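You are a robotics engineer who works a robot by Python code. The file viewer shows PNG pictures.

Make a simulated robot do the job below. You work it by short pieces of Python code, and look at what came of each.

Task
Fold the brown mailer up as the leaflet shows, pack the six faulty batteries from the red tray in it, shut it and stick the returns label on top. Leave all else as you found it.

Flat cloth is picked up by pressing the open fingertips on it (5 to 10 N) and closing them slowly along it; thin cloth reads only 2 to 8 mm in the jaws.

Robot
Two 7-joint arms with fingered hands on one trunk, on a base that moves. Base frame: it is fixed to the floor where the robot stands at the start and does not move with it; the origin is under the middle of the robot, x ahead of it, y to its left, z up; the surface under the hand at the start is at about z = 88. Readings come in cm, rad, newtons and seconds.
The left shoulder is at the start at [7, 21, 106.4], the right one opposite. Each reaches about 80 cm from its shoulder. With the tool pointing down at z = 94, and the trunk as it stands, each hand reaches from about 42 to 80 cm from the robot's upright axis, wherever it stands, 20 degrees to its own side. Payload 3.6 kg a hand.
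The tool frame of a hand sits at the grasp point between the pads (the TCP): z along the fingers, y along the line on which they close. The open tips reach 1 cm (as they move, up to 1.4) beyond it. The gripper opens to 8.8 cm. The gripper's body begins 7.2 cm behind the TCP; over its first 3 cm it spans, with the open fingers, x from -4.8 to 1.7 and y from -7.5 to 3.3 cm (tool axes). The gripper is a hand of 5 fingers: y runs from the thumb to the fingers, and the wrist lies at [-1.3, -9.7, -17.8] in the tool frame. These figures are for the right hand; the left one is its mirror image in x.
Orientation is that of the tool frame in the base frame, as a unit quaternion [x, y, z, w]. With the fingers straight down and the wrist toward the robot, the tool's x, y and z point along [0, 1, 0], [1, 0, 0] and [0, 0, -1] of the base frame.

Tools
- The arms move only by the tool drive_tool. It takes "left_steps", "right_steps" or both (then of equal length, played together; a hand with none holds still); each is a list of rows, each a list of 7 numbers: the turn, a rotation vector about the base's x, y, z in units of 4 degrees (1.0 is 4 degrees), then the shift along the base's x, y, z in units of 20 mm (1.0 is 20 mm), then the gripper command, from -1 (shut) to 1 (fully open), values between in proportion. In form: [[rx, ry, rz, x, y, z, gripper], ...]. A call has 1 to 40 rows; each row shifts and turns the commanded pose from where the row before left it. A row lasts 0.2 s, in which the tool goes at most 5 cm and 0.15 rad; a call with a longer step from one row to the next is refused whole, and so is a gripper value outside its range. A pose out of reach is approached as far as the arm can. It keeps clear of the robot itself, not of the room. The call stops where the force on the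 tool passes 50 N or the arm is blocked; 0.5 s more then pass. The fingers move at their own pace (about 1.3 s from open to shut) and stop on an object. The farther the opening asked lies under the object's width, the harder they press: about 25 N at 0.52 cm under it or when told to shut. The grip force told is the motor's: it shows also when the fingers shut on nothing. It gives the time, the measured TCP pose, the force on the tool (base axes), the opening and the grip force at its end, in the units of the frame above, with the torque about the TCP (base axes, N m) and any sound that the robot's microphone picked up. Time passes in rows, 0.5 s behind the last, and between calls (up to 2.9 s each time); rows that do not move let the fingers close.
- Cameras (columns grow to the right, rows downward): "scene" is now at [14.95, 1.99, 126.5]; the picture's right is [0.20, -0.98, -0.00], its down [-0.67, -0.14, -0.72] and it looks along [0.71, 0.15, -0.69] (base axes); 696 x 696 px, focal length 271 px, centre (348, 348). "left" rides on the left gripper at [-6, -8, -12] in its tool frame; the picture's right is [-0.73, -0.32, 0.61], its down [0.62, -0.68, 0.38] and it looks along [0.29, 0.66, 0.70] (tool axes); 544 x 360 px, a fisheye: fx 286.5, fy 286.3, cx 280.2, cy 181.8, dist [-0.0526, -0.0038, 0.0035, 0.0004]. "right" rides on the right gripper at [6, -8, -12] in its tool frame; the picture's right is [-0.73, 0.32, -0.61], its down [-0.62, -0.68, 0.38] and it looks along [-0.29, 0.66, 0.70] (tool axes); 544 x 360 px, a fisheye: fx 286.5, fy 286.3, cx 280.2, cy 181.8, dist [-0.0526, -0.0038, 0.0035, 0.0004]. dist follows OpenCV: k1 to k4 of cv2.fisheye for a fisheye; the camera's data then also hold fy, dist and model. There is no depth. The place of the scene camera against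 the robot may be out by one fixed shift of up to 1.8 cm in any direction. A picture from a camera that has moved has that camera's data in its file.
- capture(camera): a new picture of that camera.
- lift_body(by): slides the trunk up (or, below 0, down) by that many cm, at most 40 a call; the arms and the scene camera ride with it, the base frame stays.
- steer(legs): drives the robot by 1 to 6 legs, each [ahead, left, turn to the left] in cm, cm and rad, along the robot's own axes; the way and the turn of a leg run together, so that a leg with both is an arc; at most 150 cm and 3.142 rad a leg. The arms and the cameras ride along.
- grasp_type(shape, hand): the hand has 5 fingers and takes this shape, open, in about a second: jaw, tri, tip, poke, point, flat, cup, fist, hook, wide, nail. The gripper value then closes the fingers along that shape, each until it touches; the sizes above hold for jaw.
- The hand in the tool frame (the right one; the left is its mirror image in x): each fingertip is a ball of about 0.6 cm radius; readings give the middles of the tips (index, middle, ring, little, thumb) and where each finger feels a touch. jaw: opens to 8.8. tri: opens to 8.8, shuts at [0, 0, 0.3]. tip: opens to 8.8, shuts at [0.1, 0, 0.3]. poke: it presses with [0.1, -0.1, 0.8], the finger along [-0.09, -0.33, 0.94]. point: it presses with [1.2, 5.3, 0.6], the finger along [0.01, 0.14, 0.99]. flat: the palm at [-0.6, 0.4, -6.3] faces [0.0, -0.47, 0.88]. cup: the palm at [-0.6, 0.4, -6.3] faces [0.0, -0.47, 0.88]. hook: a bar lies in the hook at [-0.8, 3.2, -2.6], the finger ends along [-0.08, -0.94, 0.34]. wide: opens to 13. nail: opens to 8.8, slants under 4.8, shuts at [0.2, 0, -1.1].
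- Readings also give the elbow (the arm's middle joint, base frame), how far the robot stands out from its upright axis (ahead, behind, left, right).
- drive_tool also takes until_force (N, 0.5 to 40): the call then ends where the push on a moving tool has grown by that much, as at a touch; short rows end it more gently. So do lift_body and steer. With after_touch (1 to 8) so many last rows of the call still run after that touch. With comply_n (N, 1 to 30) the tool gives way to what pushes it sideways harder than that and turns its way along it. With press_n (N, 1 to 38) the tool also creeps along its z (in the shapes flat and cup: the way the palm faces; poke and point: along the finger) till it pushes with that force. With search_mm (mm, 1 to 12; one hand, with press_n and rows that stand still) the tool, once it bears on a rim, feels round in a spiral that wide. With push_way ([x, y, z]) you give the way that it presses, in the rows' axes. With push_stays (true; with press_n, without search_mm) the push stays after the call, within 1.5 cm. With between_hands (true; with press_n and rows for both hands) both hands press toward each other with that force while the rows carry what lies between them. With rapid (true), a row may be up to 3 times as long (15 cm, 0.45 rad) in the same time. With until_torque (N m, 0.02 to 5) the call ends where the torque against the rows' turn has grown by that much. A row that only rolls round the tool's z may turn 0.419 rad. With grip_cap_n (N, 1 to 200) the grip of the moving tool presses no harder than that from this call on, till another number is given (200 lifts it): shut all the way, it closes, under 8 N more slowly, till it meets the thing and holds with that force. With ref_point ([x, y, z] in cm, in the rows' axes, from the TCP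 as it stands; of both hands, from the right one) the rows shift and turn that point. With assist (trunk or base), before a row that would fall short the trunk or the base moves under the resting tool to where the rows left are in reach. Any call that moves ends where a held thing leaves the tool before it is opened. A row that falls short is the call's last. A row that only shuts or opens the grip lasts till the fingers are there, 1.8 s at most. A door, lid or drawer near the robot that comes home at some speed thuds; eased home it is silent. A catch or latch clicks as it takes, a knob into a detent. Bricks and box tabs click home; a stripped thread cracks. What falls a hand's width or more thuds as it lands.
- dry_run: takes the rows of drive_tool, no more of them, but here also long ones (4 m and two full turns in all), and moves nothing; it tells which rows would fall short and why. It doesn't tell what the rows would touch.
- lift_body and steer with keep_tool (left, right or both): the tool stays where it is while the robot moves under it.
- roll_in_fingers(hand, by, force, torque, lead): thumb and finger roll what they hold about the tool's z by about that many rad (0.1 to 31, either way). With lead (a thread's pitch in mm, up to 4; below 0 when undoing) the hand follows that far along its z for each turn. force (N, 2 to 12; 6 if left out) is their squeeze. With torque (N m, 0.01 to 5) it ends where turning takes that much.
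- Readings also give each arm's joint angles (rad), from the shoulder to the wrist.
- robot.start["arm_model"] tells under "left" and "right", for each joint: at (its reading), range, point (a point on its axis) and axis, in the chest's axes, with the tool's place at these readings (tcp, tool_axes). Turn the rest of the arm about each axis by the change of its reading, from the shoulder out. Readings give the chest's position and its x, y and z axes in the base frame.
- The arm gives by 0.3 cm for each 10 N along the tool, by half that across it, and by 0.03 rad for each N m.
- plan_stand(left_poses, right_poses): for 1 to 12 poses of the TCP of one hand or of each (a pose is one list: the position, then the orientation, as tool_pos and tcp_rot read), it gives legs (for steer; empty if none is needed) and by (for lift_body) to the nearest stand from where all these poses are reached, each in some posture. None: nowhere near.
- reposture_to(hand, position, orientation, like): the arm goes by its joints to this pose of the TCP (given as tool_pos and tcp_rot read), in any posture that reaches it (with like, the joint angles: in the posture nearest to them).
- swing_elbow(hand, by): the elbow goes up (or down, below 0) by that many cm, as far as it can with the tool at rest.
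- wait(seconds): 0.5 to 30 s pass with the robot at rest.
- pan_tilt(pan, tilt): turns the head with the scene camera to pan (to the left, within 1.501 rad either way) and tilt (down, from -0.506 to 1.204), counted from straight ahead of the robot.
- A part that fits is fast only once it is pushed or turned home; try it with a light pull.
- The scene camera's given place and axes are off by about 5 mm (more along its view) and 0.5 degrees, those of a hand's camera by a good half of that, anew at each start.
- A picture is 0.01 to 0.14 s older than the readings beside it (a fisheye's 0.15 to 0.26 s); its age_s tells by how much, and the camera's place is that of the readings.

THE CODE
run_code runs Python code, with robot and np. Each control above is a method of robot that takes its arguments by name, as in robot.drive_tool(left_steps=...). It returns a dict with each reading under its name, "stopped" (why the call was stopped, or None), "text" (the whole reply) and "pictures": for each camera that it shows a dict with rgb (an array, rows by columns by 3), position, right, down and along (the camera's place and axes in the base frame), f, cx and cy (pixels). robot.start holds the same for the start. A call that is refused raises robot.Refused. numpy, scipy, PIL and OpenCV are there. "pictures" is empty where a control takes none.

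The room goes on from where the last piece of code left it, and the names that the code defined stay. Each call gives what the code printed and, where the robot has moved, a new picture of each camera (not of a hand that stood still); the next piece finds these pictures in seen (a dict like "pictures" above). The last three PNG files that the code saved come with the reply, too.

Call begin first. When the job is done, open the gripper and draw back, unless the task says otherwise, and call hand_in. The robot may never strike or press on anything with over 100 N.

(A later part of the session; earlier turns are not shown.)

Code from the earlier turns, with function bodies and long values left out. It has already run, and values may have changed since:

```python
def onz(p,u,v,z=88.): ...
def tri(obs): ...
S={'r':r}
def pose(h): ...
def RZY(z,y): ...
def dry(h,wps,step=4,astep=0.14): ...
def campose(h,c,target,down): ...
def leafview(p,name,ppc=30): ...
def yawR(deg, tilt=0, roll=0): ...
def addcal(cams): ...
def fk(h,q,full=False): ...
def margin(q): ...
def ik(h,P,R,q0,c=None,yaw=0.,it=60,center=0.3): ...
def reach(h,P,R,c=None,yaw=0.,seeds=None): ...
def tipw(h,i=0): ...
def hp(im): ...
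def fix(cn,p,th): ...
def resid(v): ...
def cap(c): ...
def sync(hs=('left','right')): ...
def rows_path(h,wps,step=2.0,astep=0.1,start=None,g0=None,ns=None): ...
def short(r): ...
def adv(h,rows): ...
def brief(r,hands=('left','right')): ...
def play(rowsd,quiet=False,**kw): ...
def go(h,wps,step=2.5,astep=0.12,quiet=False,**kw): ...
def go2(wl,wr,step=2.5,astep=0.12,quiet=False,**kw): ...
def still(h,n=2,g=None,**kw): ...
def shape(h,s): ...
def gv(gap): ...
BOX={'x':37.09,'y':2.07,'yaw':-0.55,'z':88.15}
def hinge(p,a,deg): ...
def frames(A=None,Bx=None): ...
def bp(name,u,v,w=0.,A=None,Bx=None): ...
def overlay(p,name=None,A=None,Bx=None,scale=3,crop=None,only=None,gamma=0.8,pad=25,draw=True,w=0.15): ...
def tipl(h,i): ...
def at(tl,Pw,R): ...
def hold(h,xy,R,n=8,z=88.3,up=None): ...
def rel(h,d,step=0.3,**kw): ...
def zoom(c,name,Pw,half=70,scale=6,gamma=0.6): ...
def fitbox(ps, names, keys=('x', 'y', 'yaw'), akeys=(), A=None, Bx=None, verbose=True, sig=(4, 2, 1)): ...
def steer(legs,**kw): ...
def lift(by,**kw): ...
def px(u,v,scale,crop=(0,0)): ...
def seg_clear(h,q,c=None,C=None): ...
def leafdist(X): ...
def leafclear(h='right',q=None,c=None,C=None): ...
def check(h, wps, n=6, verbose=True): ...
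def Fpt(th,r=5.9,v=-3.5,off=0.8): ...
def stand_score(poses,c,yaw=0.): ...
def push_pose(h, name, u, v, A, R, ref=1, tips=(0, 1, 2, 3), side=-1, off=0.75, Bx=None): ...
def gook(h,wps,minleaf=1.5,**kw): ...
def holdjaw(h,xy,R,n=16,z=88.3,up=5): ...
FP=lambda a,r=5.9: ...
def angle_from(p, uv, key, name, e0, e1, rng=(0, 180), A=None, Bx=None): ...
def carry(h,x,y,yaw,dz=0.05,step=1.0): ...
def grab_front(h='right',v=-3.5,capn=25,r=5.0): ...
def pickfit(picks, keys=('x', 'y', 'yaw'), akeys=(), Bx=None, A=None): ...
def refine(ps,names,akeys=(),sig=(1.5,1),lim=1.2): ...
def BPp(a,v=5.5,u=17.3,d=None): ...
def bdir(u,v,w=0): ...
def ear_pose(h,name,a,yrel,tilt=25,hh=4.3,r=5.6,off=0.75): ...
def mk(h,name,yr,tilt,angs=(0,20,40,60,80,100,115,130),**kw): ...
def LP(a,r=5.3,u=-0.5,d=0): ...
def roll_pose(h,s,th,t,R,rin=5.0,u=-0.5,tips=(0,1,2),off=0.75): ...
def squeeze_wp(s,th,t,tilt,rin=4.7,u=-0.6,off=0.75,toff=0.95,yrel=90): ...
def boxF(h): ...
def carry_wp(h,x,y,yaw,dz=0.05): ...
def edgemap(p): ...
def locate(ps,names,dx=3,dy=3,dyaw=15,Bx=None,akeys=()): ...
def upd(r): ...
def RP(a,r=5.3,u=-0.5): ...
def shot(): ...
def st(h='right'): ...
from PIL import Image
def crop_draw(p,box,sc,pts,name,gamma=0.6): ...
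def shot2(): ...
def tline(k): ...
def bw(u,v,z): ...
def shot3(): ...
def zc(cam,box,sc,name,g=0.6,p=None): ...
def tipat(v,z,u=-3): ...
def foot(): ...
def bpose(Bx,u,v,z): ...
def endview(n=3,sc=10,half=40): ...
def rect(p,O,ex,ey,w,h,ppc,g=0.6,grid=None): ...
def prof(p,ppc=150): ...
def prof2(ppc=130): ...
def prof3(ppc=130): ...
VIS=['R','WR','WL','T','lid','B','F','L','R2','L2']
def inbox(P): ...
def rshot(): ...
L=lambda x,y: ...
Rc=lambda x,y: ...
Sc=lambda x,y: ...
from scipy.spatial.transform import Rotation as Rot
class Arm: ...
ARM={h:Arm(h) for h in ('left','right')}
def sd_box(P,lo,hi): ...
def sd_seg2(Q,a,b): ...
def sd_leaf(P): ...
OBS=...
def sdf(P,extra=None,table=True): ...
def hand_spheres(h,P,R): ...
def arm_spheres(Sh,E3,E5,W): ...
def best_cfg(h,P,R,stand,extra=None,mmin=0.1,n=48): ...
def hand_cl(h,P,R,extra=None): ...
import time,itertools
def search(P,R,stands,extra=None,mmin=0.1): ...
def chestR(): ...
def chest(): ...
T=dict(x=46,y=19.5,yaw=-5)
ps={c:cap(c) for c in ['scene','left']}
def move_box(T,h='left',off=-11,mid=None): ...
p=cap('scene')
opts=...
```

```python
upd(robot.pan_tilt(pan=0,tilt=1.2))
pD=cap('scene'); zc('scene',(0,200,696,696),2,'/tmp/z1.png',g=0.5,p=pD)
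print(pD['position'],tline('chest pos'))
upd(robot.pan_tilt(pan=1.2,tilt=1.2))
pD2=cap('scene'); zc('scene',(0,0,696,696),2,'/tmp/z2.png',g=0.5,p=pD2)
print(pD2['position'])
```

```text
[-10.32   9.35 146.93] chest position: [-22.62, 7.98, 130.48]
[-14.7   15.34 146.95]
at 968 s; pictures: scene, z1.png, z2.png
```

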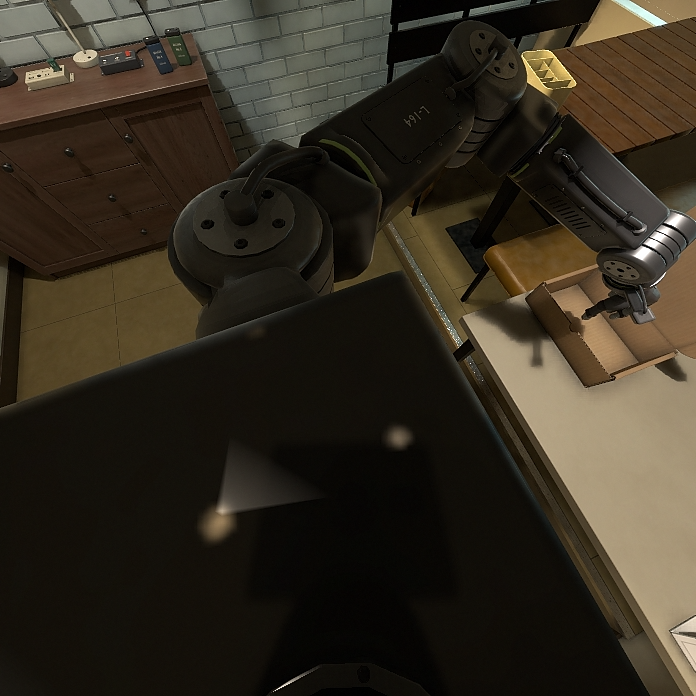

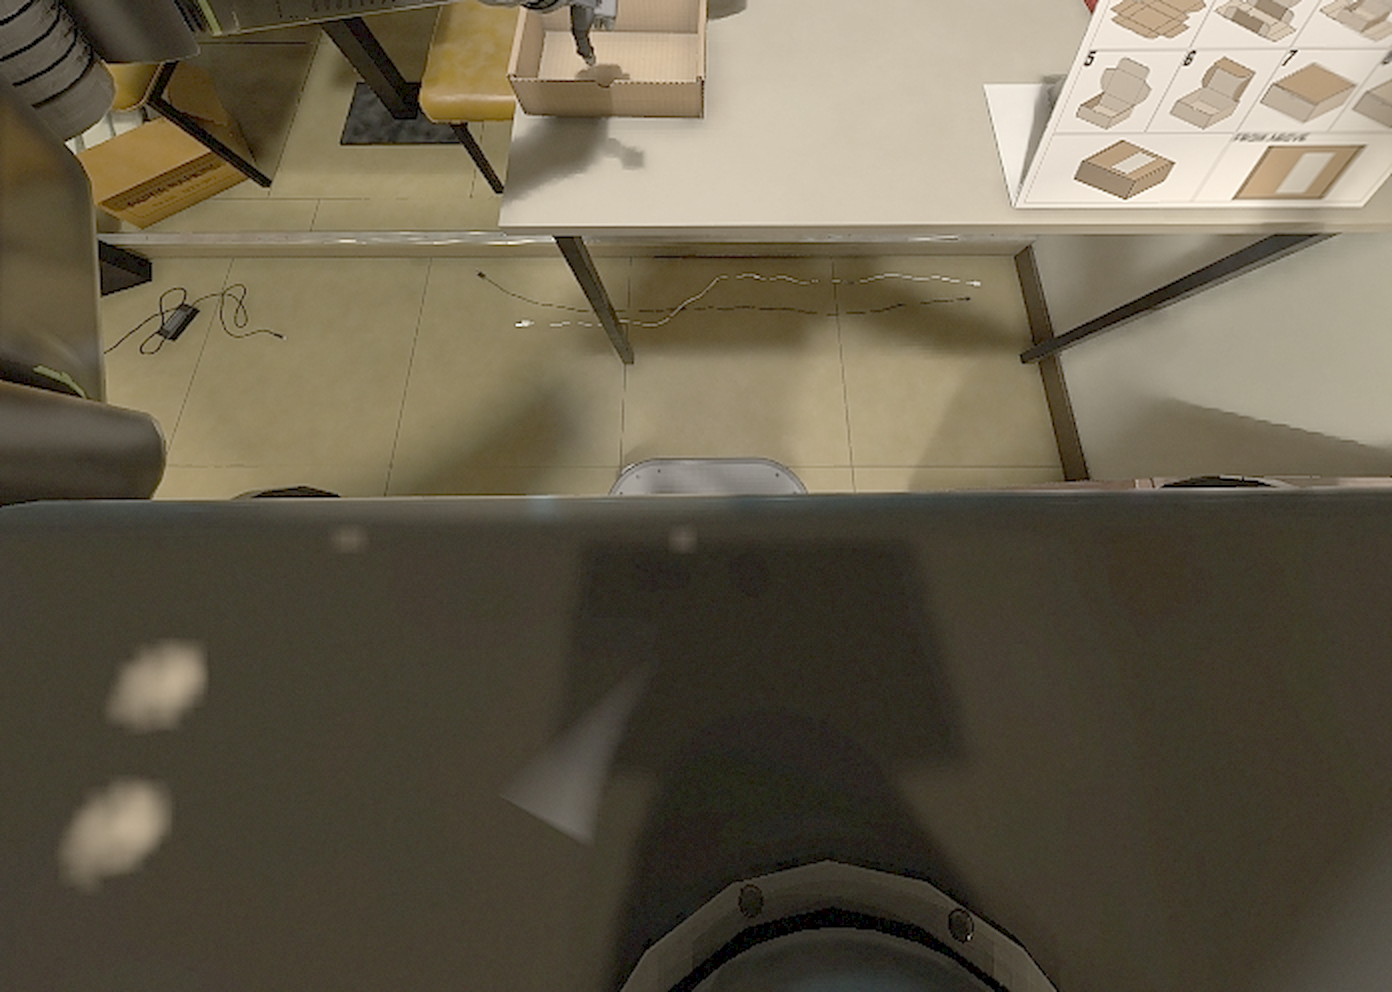

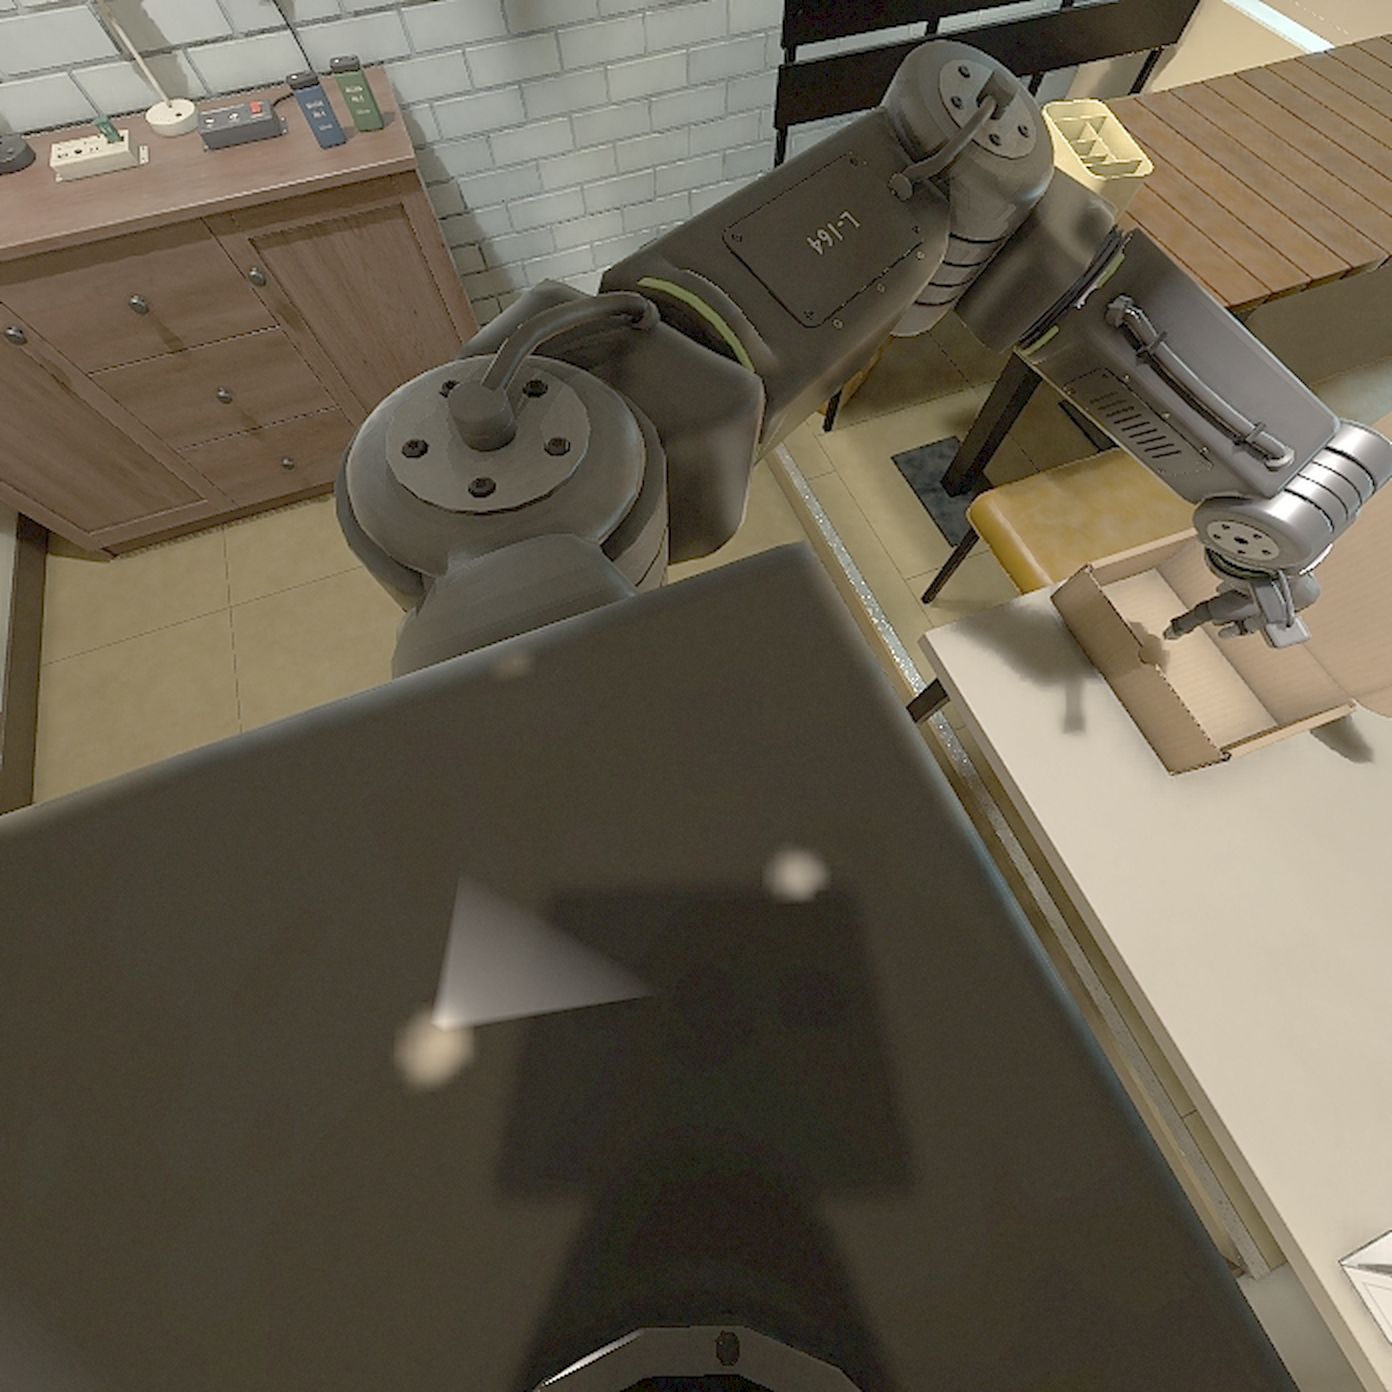

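```python
upd(robot.pan_tilt(pan=0,tilt=0.75))
print('leg foot',onz(pD,315,380,0))
OBS['side']=((-130,-90,0),(-7.5,-42,79))
def boxobs():
    return dict(lid=((BOX['x']+7,BOX['y']-17.5,95),(BOX['x']+11.5,BOX['y']+17.5,116.5)),box=((BOX['x']-8,BOX['y']-12.3,88),(BOX['x']+8,BOX['y']+12.3,95.6)))
poses={'n1':((57.5,-53.5,89.3),-18,0),'f1':((66.7,-52.5,89.3),-15,0),'X':((57,-49,93),-20,0),'n2':((58.8,-62.3,89.3),-22,0),'f2':((67.8,-61.3,89.3),-20,0),
 'n2d':((59.4,-68.3,89.3),-70,30),'f2d':((68.4,-67.3,89.3),-62,30),'n3d':((60.6,-78,89.3),-72,42),'f3d':((69.6,-77,89.3),-62,42)}
rows=[]
for s in itertools.product((3,4.5),(-12,-9,-6),(-82,-76,-70,-64),(103,107,111)):
    r={k:best_cfg('left',np.array(P),yawR(y,t),s,boxobs(),0.08,72) for k,(P,y,t) in poses.items()}
    rows.append((s,r))
def sc(r,keys): return min((r[k]['cl'] if r[k] else -9) for k in keys)
for keys in (['n1','f1','X'],['n1','f1','X','n2','f2'],['n2d','f2d','n3d','f3d'],list(poses)):
    rows.sort(key=lambda x:-sc(x[1],keys)); print(keys)
    for s,r in rows[:3]: print('  ',s,{k:(round(float(r[k]['cl']),1),r[k]['who'][:3],round(float(r[k]['mg']),2)) if r[k] else None for k in keys})
```

```text
leg foot [27.18 28.64  0.  ]
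['n1', 'f1', 'X']
   (3, -6, -70, 103) {'n1': (2.0, 'brk', 0.12), 'f1': (3.6, 'she', 0.08), 'X': (-0.0, 'she', 0.09)}
   (3, -6, -64, 103) {'n1': (2.3, 'brk', 0.09), 'f1': (3.8, 'she', 0.08), 'X': (-0.1, 'brk', 0.12)}
   (4.5, -6, -64, 103) {'n1': (2.0, 'brk', 0.13), 'f1': (3.5, 'she', 0.1), 'X': (-0.1, 'she', 0.11)}
['n1', 'f1', 'X', 'n2', 'f2']
   (3, -9, -70, 103) {'n1': (1.8, 'she', 0.12), 'f1': (3.2, 'she', 0.12), 'X': (-0.1, 'she', 0.09), 'n2': (2.6, 'brk', 0.1), 'f2': (4.0, 'lea', 0.15)}
   (3, -6, -82, 103) {'n1': (1.6, 'she', 0.13), 'f1': (3.1, 'she', 0.13), 'X': (-0.2, 'she', 0.1), 'n2': (2.3, 'she', 0.1), 'f2': (4.5, 'she', 0.1)}
   (3, -12, -70, 103) {'n1': (1.5, 'she', 0.12), 'f1': (3.0, 'she', 0.11), 'X': (-0.2, 'she', 0.09), 'n2': (1.3, 'she', 0.13), 'f2': (4.2, 'she', 0.11)}
['n2d', 'f2d', 'n3d', 'f3d']
   (3, -12, -76, 103) {'n2d': (5.9, 'rac', 0.17), 'f2d': (2.6, 'rac', 0.16), 'n3d': (4.0, 'lea', 0.86), 'f3d': (2.8, 'lea', 0.44)}
   (4.5, -12, -76, 103) {'n2d': (5.6, 'rac', 0.14), 'f2d': (2.5, 'she', 0.2), 'n3d': (4.4, 'lea', 0.71), 'f3d': (3.2, 'rac', 0.63)}
   (4.5, -9, -82, 103) {'n2d': (5.5, 'she', 0.18), 'f2d': (2.4, 'she', 0.24), 'n3d': (4.4, 'lea', 0.65), 'f3d': (3.7, 'lea', 0.51)}
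['n1', 'f1', 'X', 'n2', 'f2', 'n2d', 'f2d', 'n3d', 'f3d']
   (3, -12, -82, 103) {'n1': (1.0, 'she', 0.13), 'f1': (2.9, 'she', 0.12), 'X': (-0.3, 'she', 0.1), 'n2': (0.4, 'she', 0.13), 'f2': (3.7, 'she', 0.11), 'n2d': (5.3, 'lea', 0.24), 'f2d': (2.3, 'rac', 0.32), 'n3d': (3.3, 'lea', 1.06), 'f3d': (2.3, 'lea', 0.72)}
   (4.5, -9, -82, 103) {'n1': (1.0, 'she', 0.12), 'f1': (2.9, 'she', 0.11), 'X': (-0.4, 'she', 0.09), 'n2': (0.6, 'she', 0.12), 'f2': (3.7, 'she', 0.11), 'n2d': (5.5, 'she', 0.18), 'f2d': (2.4, 'she', 0.24), 'n3d': (4.4, 'lea', 0.65), 'f3d': (3.7, 'lea', 0.51)}
   (4.5, -12, -82, 103) {'n1': (0.8, 'she', 0.12), 'f1': (2.8, 'she', 0.11), 'X': (-0.4, 'she', 0.09), 'n2': (0.1, 'she', 0.11), 'f2': (3.5, 'she', 0.09), 'n2d': (5.4, 'rac', 0.27), 'f2d': (2.2, 'rac', 0.35), 'n3d': (3.6, 'rac', 1.09), 'f3d': (2.2, 'lea', 0.49)}
at 970 s; pictures: scene
```

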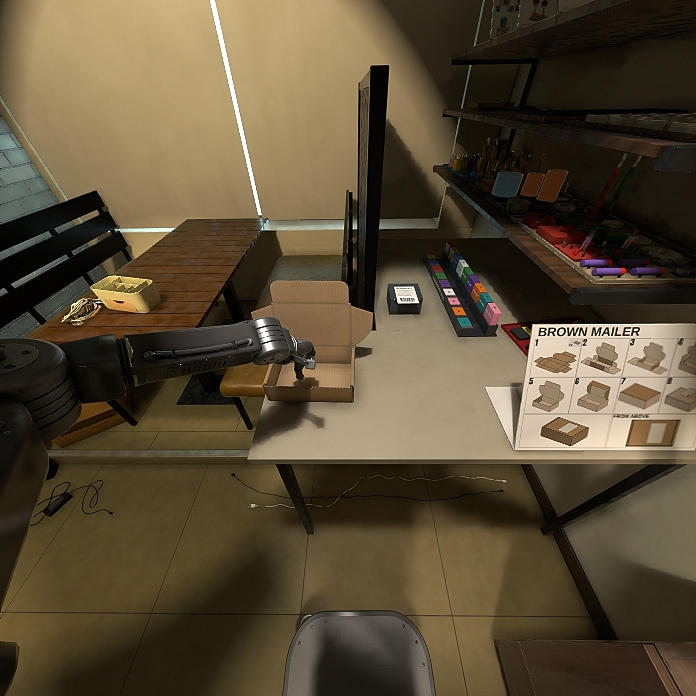

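```python
def stand_now():
    x,y,hd=S['r']['robot x, y, heading']; return (x,y,np.degrees(hd),S['r']['chest position'][2])
def to_world(st,Prel,Rrel=None):
    Rb=Rot.from_euler('z',st[2],degrees=True); P=np.array([st[0],st[1],st[3]])+Rb.apply(Prel)
    return P if Rrel is None else (P,Rb*Rrel)
def to_rel(st,P,R):
    Rb=Rot.from_euler('z',st[2],degrees=True); return Rb.inv().apply(np.array(P)-[st[0],st[1],st[3]]),Rb.inv()*R
OBS['leg']=((23,26,0),(30,32,86))
def arm_cl(h,st,q=None,extra=None):
    q=S['r'][h+'_joint angles'] if q is None else q
    f=ARM[h].fk(q); tw=lambda X:to_world(st,X)
    A,r=arm_spheres(tw(f['S']),tw(f['E3']),tw(f['E5']),tw(f['W']))
    P,R=to_world(st,f['P'],f['R']); H,rh=hand_spheres(h,P,R)
    ex=boxobs() if extra is None else extra
    D=sdf(A,ex); D2=sdf(H,ex,table=False)
    out={k:min((D[k]-r).min(),(D2[k]-rh).min() if k in D2 else 99) for k in D}
    k=min(out,key=out.get); return round(float(out[k]),1),k
def base_cl(st):
    pts=np.array([[21.5,12],[19.5,19.5],[12,23],[0,23],[-18,23],[-24.5,20],[-26.7,12],[21.5,0]]); pts=np.vstack([pts,pts*[1,-1]])
    W=to_world((st[0],st[1],st[2],15),np.c_[pts,np.zeros(len(pts))])
    c=min(sd_box(W,*OBS[k]).min() for k in ('side','leg','wall'))
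    ch=to_world((st[0],st[1],st[2],86),np.array([[12.5,12,0],[12.5,-12,0],[-22,12,0],[-22,-12,0]]))
    return round(float(c),1),round(float(21.5-ch[:,0].max()),1)
def path_cl(sts,n=8,ql=None,qr=None,extra=None):
    cur=np.array(stand_now()) if sts[0] is None else np.array(sts[0],float)
    for s in sts[1:]:
        s=np.array(s,float); L_=[cur+(s-cur)*t for t in np.linspace(0,1,n+1)[1:]]
        print('  ->',s,'L',min(arm_cl('left',x,ql,extra) for x in L_),'R',min(arm_cl('right',x,qr,extra) for x in L_),'base',min(base_cl(x)[0] for x in L_),min(base_cl(x)[1] for x in L_)); cur=s
PST=(3,-10,-76,106)
Xrel=to_rel(PST,(55,-50,96),yawR(-70,20)); print(Xrel[0])
st0=stand_now()
PL,RL=to_world(st0,*Xrel); PR,RR=to_world(st0,np.array([50,-12,2.]),yawR(10,35)); print(PL,PR)
check('left',[(np.array([30,25,112.]),yawR(-10,10)),(PL,RL)]); check('right',[(PR,RR)])
```

```text
[ 51.39  40.78 -10.  ]
[ 28.5   48.43 120.48] [ 27.11  -4.35 132.48]
left margin,leaf,err [(0.37, 44.7, 0.0), (0.32, 54.7, 0.0)] elbow [-13.4   59.73 130.74]
right margin,leaf,err [(0.05, 23.7, 0.0)] elbow [  0.51 -36.61 141.6 ]
at 970 s; pictures: none, as the robot has not moved
```

```python
PR,RR=to_world(st0,np.array([48,-28,0.]),yawR(10,25))
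gook('right',[(PR,RR,-1)],step=3)
gook('left',[(np.array([32,24,108.]),yawR(-12,5),gv(3.8)),(PL,RL,gv(3.8))],step=3)
print(tline('left_joint'),tline('left_elbow'),tline('right_elbow'))
path_cl([None,(-23,8,-76,130.5),(-10,6,-76,130.5),(3,6,-76,130.5),(3,6,-76,106),(3,-10,-76,106)])
```

```text
R [ 24.83 -20.36 130.58] err [-0.28 -0.01  0.1 ] 0.00 F [-0.1, -0.6, -0.4] gap 0.0 gf 12.5 mg 0.21 
  L [ 28.17  48.57 120.71] err [-0.33  0.14  0.23] 0.00 F [0.5, 0.6, 0.1] gap 3.76 gf 0.2 mg 0.40 
left_joint angles: [1.754, 1.599, -1.637, 2.11, 0.951, -0.899, 0.834] left_elbow: [-13.75, 60.26, 131.08] right_elbow: [-11.46, -43.16, 133.35]
  -> [-23.    8.  -76.  130.5] L (8.6, 'lid') R (23.7, 'leaf') base 22.0 27.2
  -> [-10.    6.  -76.  130.5] L (7.0, 'brk') R (33.4, 'wall') base 15.0 16.8
  -> [  3.    6.  -76.  130.5] L (4.8, 'part') R (33.4, 'wall') base 2.0 3.8
  -> [  3.   6. -76. 106.] L (-9.2, 'lid') R (28.5, 'side') base 2.0 3.8
  -> [  3. -10. -76. 106.] L (-9.2, 'lid') R (17.4, 'wall') base 2.0 3.8
at 977 s; pictures: scene, right, left
```

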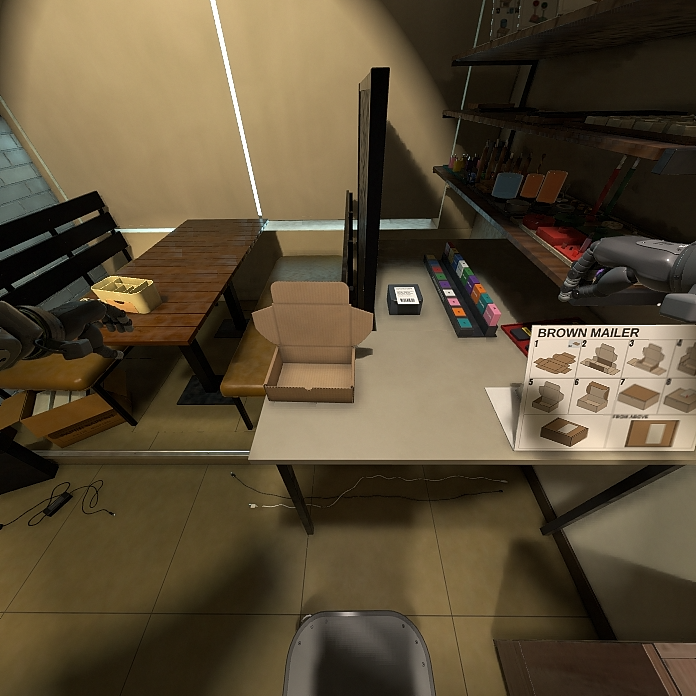

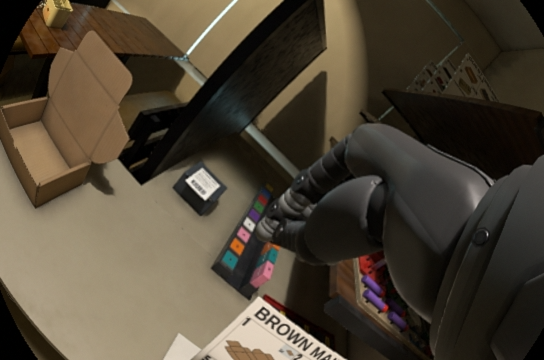

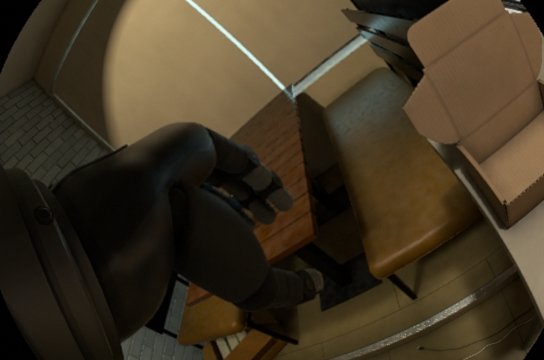

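```python
import heapq
def rel_spheres(h,q,hd):
    f=ARM[h].fk(q); st=(0,0,hd,0); tw=lambda X:to_world(st,X)
    A,r=arm_spheres(tw(f['S']),tw(f['E3']),tw(f['E5']),tw(f['W'])); P,R=to_world(st,f['P'],f['R']); H,rh=hand_spheres(h,P,R)
    return np.vstack([A,H,P+[0,0,2.]]),np.r_[r,rh,3.0],P
def lidobs(B):
    x,y=B['x'],B['y']
    return dict(lid=((x+7,y-11,95),(x+11.5,y+11,116.5)),wing=((x+7.5,y-17.3,96),(x+10.5,y+17.3,109.5)),box=((x-8,y-12.3,88),(x+8,y+12.3,95.6)))
def widest(q,hd,start,goalTCP,B):
    A,r,P=rel_spheres('left',q,hd)
    xs=np.arange(-24,4.1,2.); ys=np.arange(-14,80,2.); zs=np.arange(start[2]-2,start[2]+26,2.)
    Gd=np.stack(np.meshgrid(xs,ys,zs,indexing='ij'),-1)
    D=sdf(Gd[...,None,:]+A,lidobs(B),table=False); cl=np.min([(d-r).min(-1) for d in D.values()],0)
    bc=np.array([[base_cl((x,y,hd,0))[0] for y in ys] for x in xs]); cl=np.minimum(cl,bc[...,None])
    idx=lambda p:tuple(int(np.argmin(abs(a-v))) for a,v in zip((xs,ys,zs),p))
    s=idx(start); g=idx(np.array(goalTCP)-P)
    best={s:cl[s]}; pq=[(-min(cl[s],6),0,s,None)]; par={}
    while pq:
        c,n,u,pu=heapq.heappop(pq)
        if u in par: continue
        par[u]=pu
        if u==g: break
        for d in [(1,0,0),(-1,0,0),(0,1,0),(0,-1,0),(0,0,1),(0,0,-1),(-1,1,0)]:
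            v=(u[0]+d[0],u[1]+d[1],u[2]+d[2])
            if min(v)<0 or v[0]>=len(xs) or v[1]>=len(ys) or v[2]>=len(zs) or v in par: continue
            heapq.heappush(pq,(max(c,-cl[v]),n+1,v,u))
    path=[];u=g
    while u: path.append(Gd[u]); u=par[u]
    return -c,cl[s],cl[g],np.array(path[::-1])
for B in (BOX,dict(x=52,y=20)):
  for st,P,yaw,tilt in [((2,-4,-70,108),(57,-53,92),-80,0),((0,-2,-65,112),(57,-53,92),-80,0),((-2,-4,-55,112),(57,-53,92),-80,0),((2,-6,-70,104),(57,-53,91.5),-20,0),((-2,-8,-50,108),(58,-52,91.5),-20,0)]:
    c=best_cfg('left',np.array(P,float),yawR(yaw,tilt),st,lidobs(B),0.1,72)
    if not c: print(st,None); continue
    w_,c0,c1,path=widest(c['q'],st[2],(st[0],st[1],st[3]),(B['x']-1,B['y'],101),B)
    print(B['x'],st,yaw,'E',c['E'].round(0),'mg',c['mg'].round(2),'path',round(w_,1),round(c0,1),round(c1,1),path[::6].tolist())
```

```text
45.29 (2, -4, -70, 108) -80 E [ 51. -16. 102.] mg 0.16 path 1.0 1.0 2.2 [[2.0, -4.0, 108.0], [-8.0, 6.0, 110.0], [-10.0, 16.0, 112.0], [-10.0, 22.0, 118.0], [-10.0, 34.0, 118.0], [-10.0, 46.0, 118.0], [-10.0, 58.0, 118.0], [-10.0, 70.0, 118.0]]
45.29 (0, -2, -65, 112) -80 E [ 45. -17. 103.] mg 0.16 path 1.0 1.0 2.2 [[0.0, -2.0, 112.0], [-10.0, 8.0, 114.0], [-12.0, 18.0, 116.0], [-12.0, 24.0, 122.0], [-12.0, 36.0, 122.0], [-12.0, 48.0, 122.0], [-12.0, 60.0, 122.0], [-12.0, 72.0, 122.0]]
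45.29 (-2, -4, -55, 112) -80 E [ 41. -18. 108.] mg 0.32 path 1.0 1.0 2.2 [[-2.0, -4.0, 112.0], [-12.0, 8.0, 112.0], [-14.0, 16.0, 116.0], [-14.0, 22.0, 122.0], [-14.0, 34.0, 122.0], [-14.0, 46.0, 122.0], [-14.0, 58.0, 122.0], [-14.0, 70.0, 122.0]]
45.29 (2, -6, -70, 104) -20 E [ 49. -20. 114.] mg 0.13 path -0.1 -0.1 0.8 [[2.0, -6.0, 104.0], [-4.0, 6.0, 104.0], [-8.0, 18.0, 104.0], [-10.0, 24.0, 110.0], [-10.0, 32.0, 114.0], [-10.0, 44.0, 114.0], [-10.0, 56.0, 114.0]]
45.29 (-2, -8, -50, 108) -20 E [ 42. -19. 109.] mg 0.12 path 0.8 0.8 1.8 [[-2.0, -8.0, 108.0], [-8.0, 4.0, 108.0], [-12.0, 16.0, 108.0], [-16.0, 22.0, 114.0], [-16.0, 30.0, 118.0], [-16.0, 42.0, 118.0], [-16.0, 54.0, 118.0]]
52 (2, -4, -70, 108) -80 E [ 51. -16. 102.] mg 0.16 path 1.0 1.0 2.9 [[2.0, -4.0, 108.0], [-4.0, 4.0, 112.0], [-4.0, 10.0, 118.0], [-4.0, 22.0, 118.0], [-4.0, 34.0, 118.0], [-4.0, 46.0, 118.0], [-4.0, 58.0, 118.0], [-4.0, 70.0, 118.0]]
52 (0, -2, -65, 112) -80 E [ 45. -17. 103.] mg 0.16 path 1.0 1.0 2.9 [[0.0, -2.0, 112.0], [-6.0, 6.0, 116.0], [-6.0, 12.0, 122.0], [-6.0, 24.0, 122.0], [-6.0, 36.0, 122.0], [-6.0, 48.0, 122.0], [-6.0, 60.0, 122.0], [-6.0, 72.0, 122.0]]
52 (-2, -4, -55, 112) -80 E [ 41. -18. 108.] mg 0.32 path 1.0 1.0 2.9 [[-2.0, -4.0, 112.0], [-8.0, 4.0, 116.0], [-8.0, 10.0, 122.0], [-8.0, 22.0, 122.0], [-8.0, 34.0, 122.0], [-8.0, 46.0, 122.0], [-8.0, 58.0, 122.0], [-8.0, 70.0, 122.0]]
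52 (2, -6, -70, 104) -20 E [ 49. -20. 114.] mg 0.13 path -0.1 -0.1 1.5 [[2.0, -6.0, 104.0], [-2.0, 4.0, 106.0], [-2.0, 10.0, 112.0], [-4.0, 20.0, 114.0], [-4.0, 32.0, 114.0], [-4.0, 44.0, 114.0], [-4.0, 56.0, 114.0]]
52 (-2, -8, -50, 108) -20 E [ 42. -19. 109.] mg 0.12 path 0.8 0.8 2.5 [[-2.0, -8.0, 108.0], [-8.0, 4.0, 108.0], [-10.0, 16.0, 108.0], [-10.0, 20.0, 116.0], [-10.0, 30.0, 118.0], [-10.0, 42.0, 118.0], [-10.0, 54.0, 118.0]]
at 977 s; pictures: none, as the robot has not moved
```

```python
SA=(-2,-7,-52,110)
Xrel=to_rel(SA,(56,-50,95),yawR(-70,10)); print(Xrel[0])
st0=stand_now(); PL,RL=to_world(st0,*Xrel); print(PL)
gook('left',[(PL,RL,gv(3.8))],step=3)
print(tline('left_joint'),'elbow at SA',to_world(SA,to_rel(stand_now(),S['r']['left_elbow'],RL)[0]))
path_cl([None,(-23,8,-52,130.5),(-12,14,-52,130.5),(-12,14,-52,114),(-8,6,-52,110),SA],extra=lidobs(BOX))
```

```text
[ 69.59  19.23 -15.  ]
[ 46.7   26.88 115.8 ]
  L [ 46.52  26.95 115.95] err [-0.18  0.07  0.15] 0.00 F [-0.2, -0.3, -0.2] gap 3.76 gf 0.1 mg 0.63 
left_joint angles: [1.641, 0.71, -1.646, 1.339, 1.3, -0.784, 0.456] elbow at SA [ 48.89  -8.28 111.45]
  -> [-23.    8.  -52.  130.5] L (0.6, 'lid') R (22.7, 'leaf') base 21.9 27.2
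  -> [-12.   14.  -52.  130.5] L (2.0, 'leaf') R (34.4, 'wall') base 12.0 16.3
  -> [-12.  14. -52. 114.] L (4.2, 'lid') R (33.4, 'side') base 12.0 16.3
  -> [ -8.   6. -52. 110.] L (1.0, 'wing') R (26.8, 'side') base 12.2 12.3
  -> [ -2.  -7. -52. 110.] L (-0.5, 'wing') R (18.7, 'wall') base 7.9 6.3
at 980 s; pictures: scene, left
```

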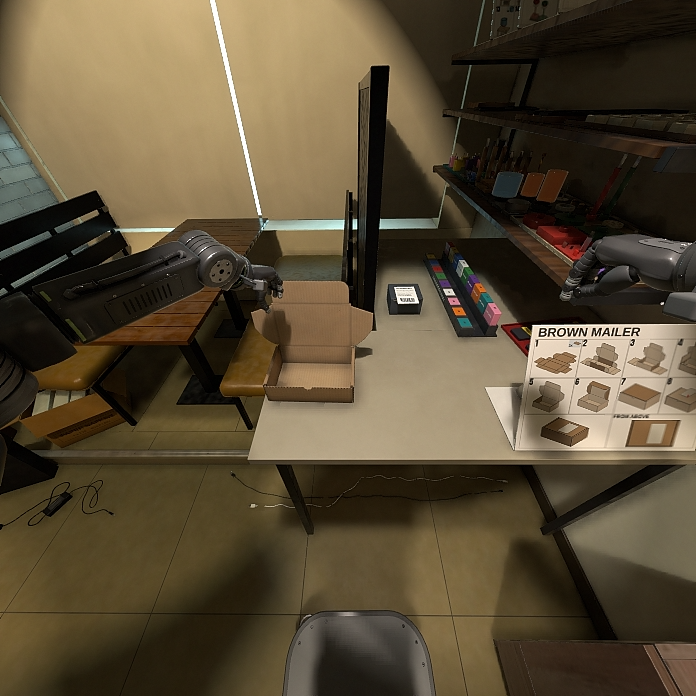

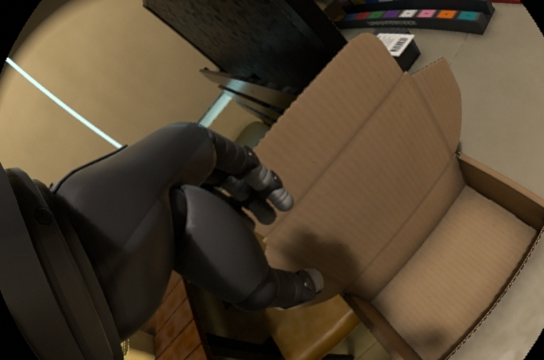

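```python
def drive_to(x,y,hd=None,minc=1.5,force=False,**kw):
    s=stand_now(); d=Rot.from_euler('z',-s[2],degrees=True).apply([x-s[0],y-s[1],0])
    legs=[]; sts=[]
    if np.hypot(d[0],d[1])>0.15: legs.append([float(d[0]),float(d[1]),0.]); sts.append((x,y,s[2],s[3]))
    if hd is not None and abs(hd-s[2])>0.3: legs.append([0.,0.,float(np.radians(hd-s[2]))]); sts.append((x,y,hd,s[3]))
    cur=np.array(s); worst=(99,'')
    for t_ in sts:
        for t in np.linspace(0,1,13)[1:]:
            z=cur+(np.array(t_)-cur)*t
            worst=min(worst,arm_cl('left',z,None,EXTRA()),arm_cl('right',z,None,EXTRA()),(base_cl(z)[0],'base'),(base_cl(z)[1],'chest'))
        cur=np.array(t_)
    if worst[0]<minc and not force: raise RuntimeError(f'drive not run {worst}')
    if legs:
        r=robot.steer(legs=legs,**kw); upd(r); sync(['left','right'])
        print('drive',r['stopped'],np.round(stand_now(),1),'planned clearance',worst,'L',pose('left')[0])
def lift_to(z,minc=1.5,force=False,**kw):
    s=stand_now(); worst=min(min(arm_cl(h,(s[0],s[1],s[2],zz),None,EXTRA()) for h in ('left','right')) for zz in np.linspace(s[3],z,9)[1:])
    if worst[0]<minc and not force: raise RuntimeError(f'lift not run {worst}')
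    r=robot.lift_body(by=float(z-s[3]),**kw); upd(r); sync(['left','right']); print('lift',r['stopped'],np.round(stand_now(),1),worst,'L',pose('left')[0])
EXTRA=lambda:lidobs(BOX)
drive_to(-28,8,-52,minc=0.5)
drive_to(-14,22)
upd(robot.pan_tilt(pan=0.35,tilt=0.7))
```

```text
drive None [-28.    8.4 -52.4 130.7] planned clearance (2.2, 'lid') L [ 29.19 -35.04 115.95]
drive None [-14.2  22.  -52.4 130.5] planned clearance (2.3, 'leaf') L [ 42.97 -21.76 116.  ]
at 987 s; pictures: scene, right, left
```

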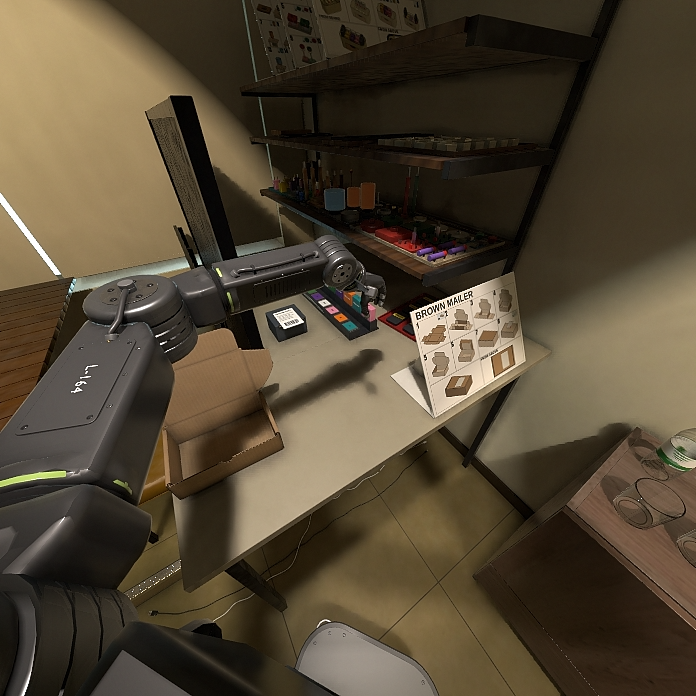

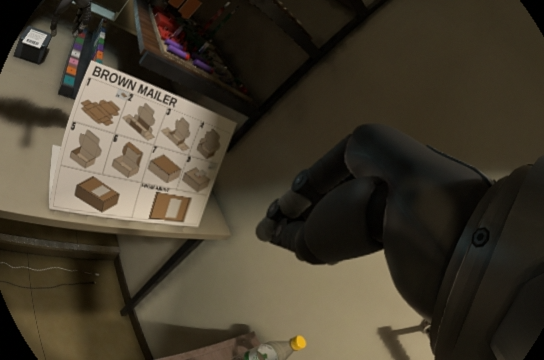

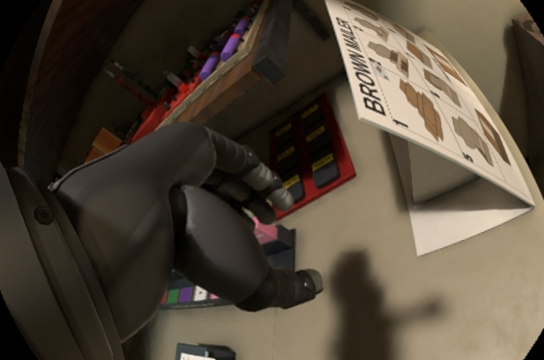

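```python
pR4=cap('right')
upd(robot.pan_tilt(pan=-0.6,tilt=0.6)); pS4=cap('scene')
zc('scene',(150,150,650,650),2,'/tmp/z1.png',g=0.6,p=pS4)
a=pS4['rgb'].astype(int); m=(a[...,0]>130)&(a[...,1]>90)&(a[...,2]<40); m[:250]=0; m[:,:300]=0
ys,xs=np.nonzero(m); print(len(xs),np.median(xs),np.median(ys))
print(tri([(pR4,298,342),(pS4,np.median(xs),np.median(ys))]))
upd(robot.pan_tilt(pan=0.35,tilt=0.7))
```

```text
21 381.0 341.0
(array([-16.07, -69.85, 101.28]), array([0., 0.]))
at 990 s; pictures: scene, z1.png
```

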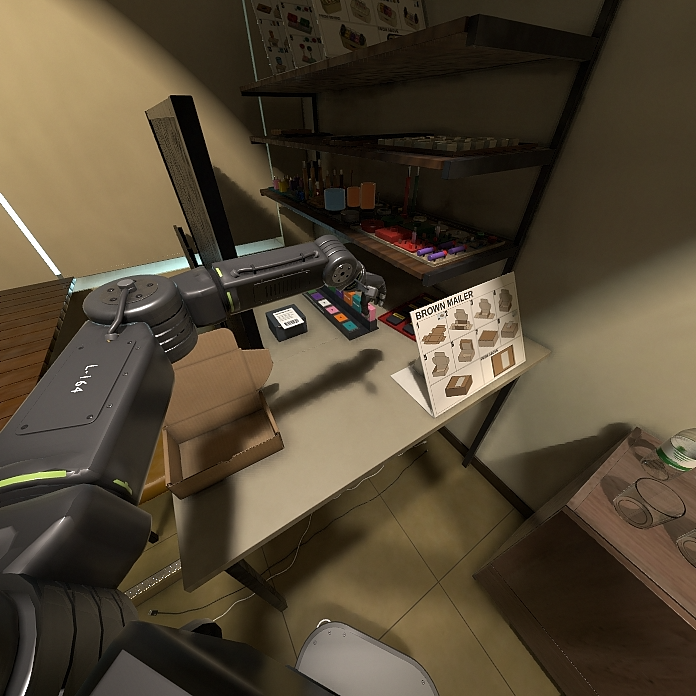

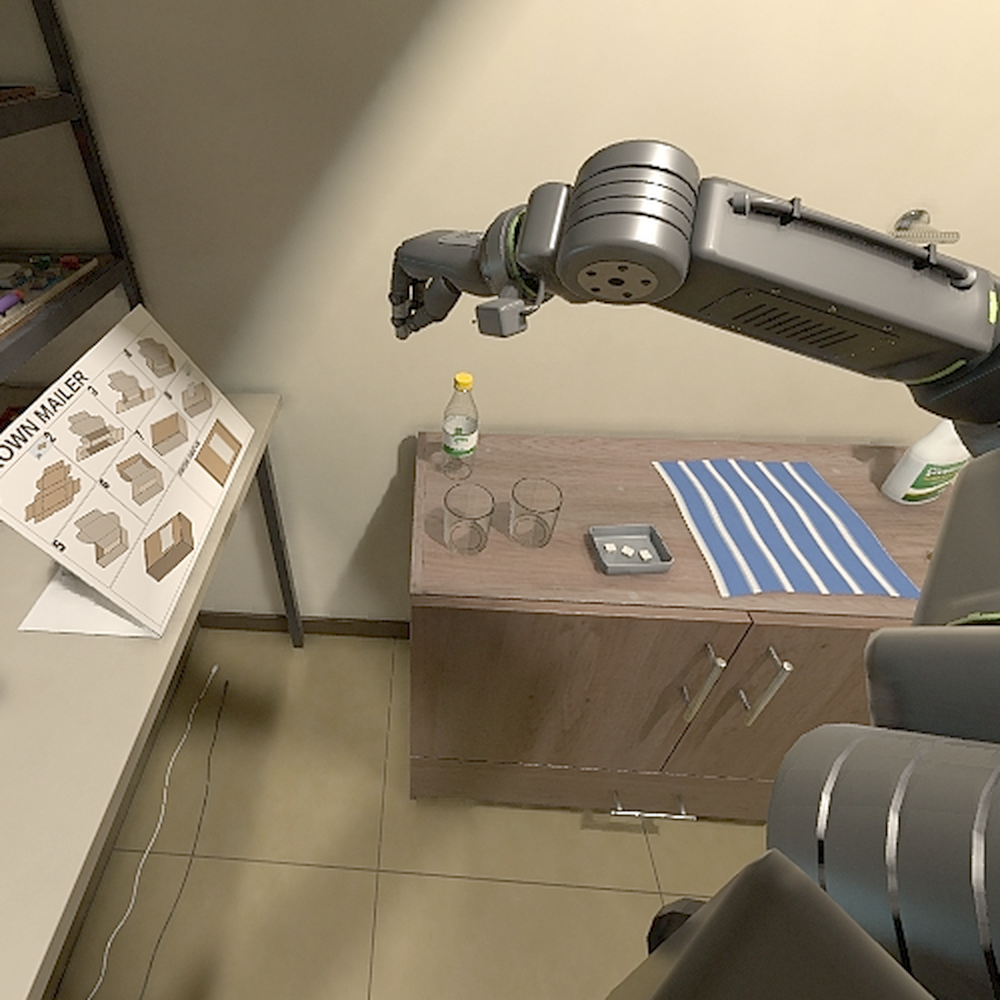

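```python
OBS['bottle']=((-21,-75,77),(-11,-65,103.5)); OBS['glasses']=((-33,-62,77),(-10,-48,95)); OBS['rail']=((-150,-85,105),(-45,-74,128)); OBS['spray']=((-100,-80,77),(-70,-60,104))
def predict(h,wps,st=None,n=6,q=None):
    st=st or stand_now(); q=np.array(S['r'][h+'_joint angles'] if q is None else q); P,R=pose(h); out=[]
    if st is not None and q is not None:
        f=ARM[h].fk(q); P,R=to_world(st,f['P'],f['R'])
    for w in wps:
        P1,R1=np.array(w[0],float),w[1]; rv=(R1*R.inv()).as_rotvec(); worst=(99,''); mg=9
        for t in np.linspace(0,1,n+1)[1:]:
            o=ARM[h].ikall(*to_rel(st,P+(P1-P)*t,Rot.from_rotvec(rv*t)*R),n=180)
            if o is None: worst=(-99,'reach'); break
            cost=((o['Q']-q)**2).sum(1)+50*np.maximum(0.12-o['mg'],0)**2+1e3*(o['mg']<0); k=np.argmin(cost); q=o['Q'][k]; mg=min(mg,o['mg'][k])
            worst=min(worst,arm_cl(h,st,q,EXTRA()))
        P,R=P1,R1; out.append((worst,round(float(mg),2),to_world(st,ARM[h].fk(q)['E']).round(0).tolist()))
    return out
def goc(h,wps,minc=1.5,**kw):
    o=predict(h,wps)
    if min(x[0][0] for x in o)<minc or min(x[1] for x in o)<0.01: raise RuntimeError(f'arm move not run {o}')
    r=go(h,wps,**kw); print('   planned',o[-1],'now',arm_cl(h,stand_now(),None,EXTRA()),'elbow',S['r'][h+'_elbow']); return r
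st0=stand_now()
goc('right',[(*to_world(st0,np.array([48,-26,10.]),yawR(10,40)),-1)],step=3)
CARRY=to_rel(SA,(57,-54,93.5),yawR(-78,0))
goc('left',[(*to_world(st0,*CARRY),-1)],step=1.5)
print(tline('left_joint'),'elbow at SA',to_world(SA,to_rel(stand_now(),S['r']['left_elbow'],RL)[0]))
path_cl([None,(-12,20,-52,130.5),(-12,20,-52,116),(-8,10,-52,112),SA],extra=lidobs(BOX))
```

```text
R [ -5.3  -32.06 140.73] err [ 0.27 -0.17  0.15] 0.00 F [0.0, 0.5, 0.2] gap 0.0 gf 11.6 mg 0.22 
   planned ((41.1, 'glasses'), 0.21, [-47.0, -19.0, 136.0]) now (44.6, 'glasses') elbow [-46.61, -19.6, 135.68]
  L [ 44.49 -25.09 114.14] err [0.07 0.34 0.06] 0.01 F [-0.2, -0.9, -0.2] gap 0.0 gf 13.8 mg 0.45 
   planned ((5.9, 'leaf'), 0.45, [31.0, 11.0, 131.0]) now (6.0, 'leaf') elbow [31.8, 11.63, 130.97]
left_joint angles: [1.588, 0.408, -1.548, 0.756, 1.635, -0.963, -0.129] elbow at SA [ 44.11 -17.04 110.39]
  -> [-12.   20.  -52.  130.5] L (6.3, 'leaf') R (42.7, 'glasses') base 9.6 16.3
  -> [-12.  20. -52. 116.] L (6.7, 'leaf') R (31.4, 'glasses') base 9.6 16.3
  -> [ -8.  10. -52. 112.] L (3.7, 'leaf') R (21.4, 'glasses') base 9.3 12.3
  -> [ -2.  -7. -52. 110.] L (-1.0, 'shelf') R (11.6, 'glasses') base 7.9 6.3
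at 994 s; pictures: scene, right, left
```

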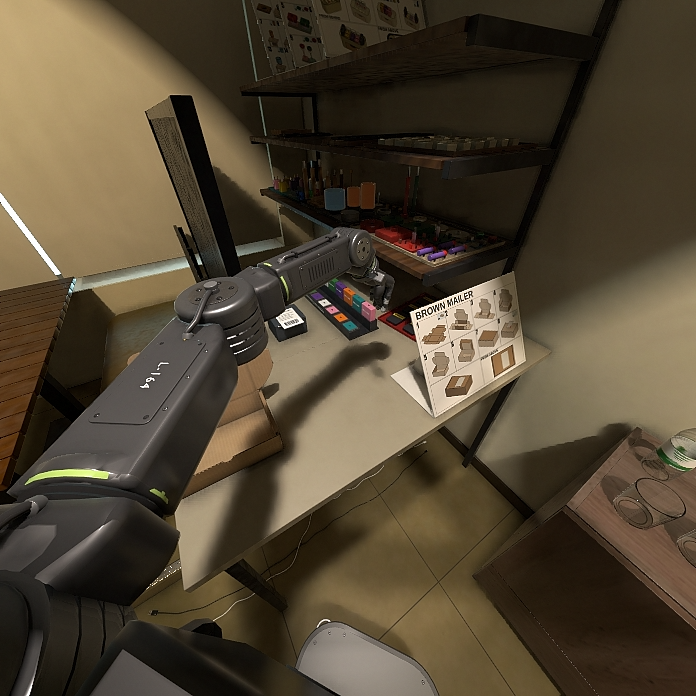

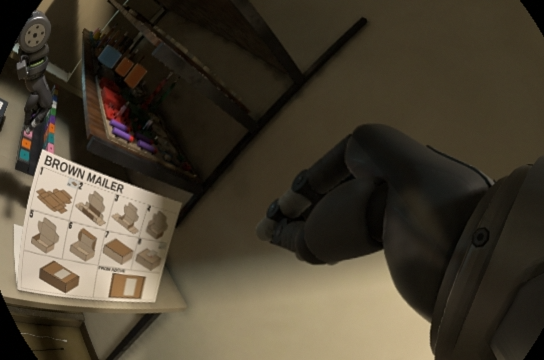

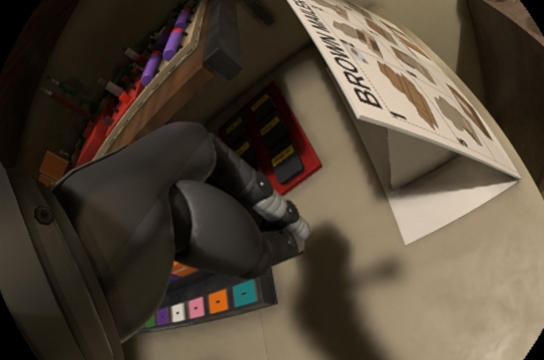

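```python
drive_to(-11.5,19)
lift_to(113)
drive_to(-6,6)
pL5=cap('left')
zc('left',(220,20,480,220),6,'/tmp/z1.png',g=0.5,p=pL5)
Image.fromarray(rect(pL5,[78,-42,89],[0,-1,0],[-1,0,0],40,30,36,g=0.5,grid=2)).save('/tmp/z2.png')
```

```text
drive None [-11.4  18.7 -52.4 130.6] planned clearance (6.2, 'leaf') L [ 47.11 -28.   114.24]
lift None [-11.4  18.7 -52.4 113.2] (5.6, 'leaf') L [ 47.16 -28.18  96.6 ]
drive None [ -6.    6.3 -52.8 113.2] planned clearance (3.4, 'leaf') L [ 52.56 -40.74  96.41]
at 1001 s; pictures: scene, right, left, z1.png, z2.png
```

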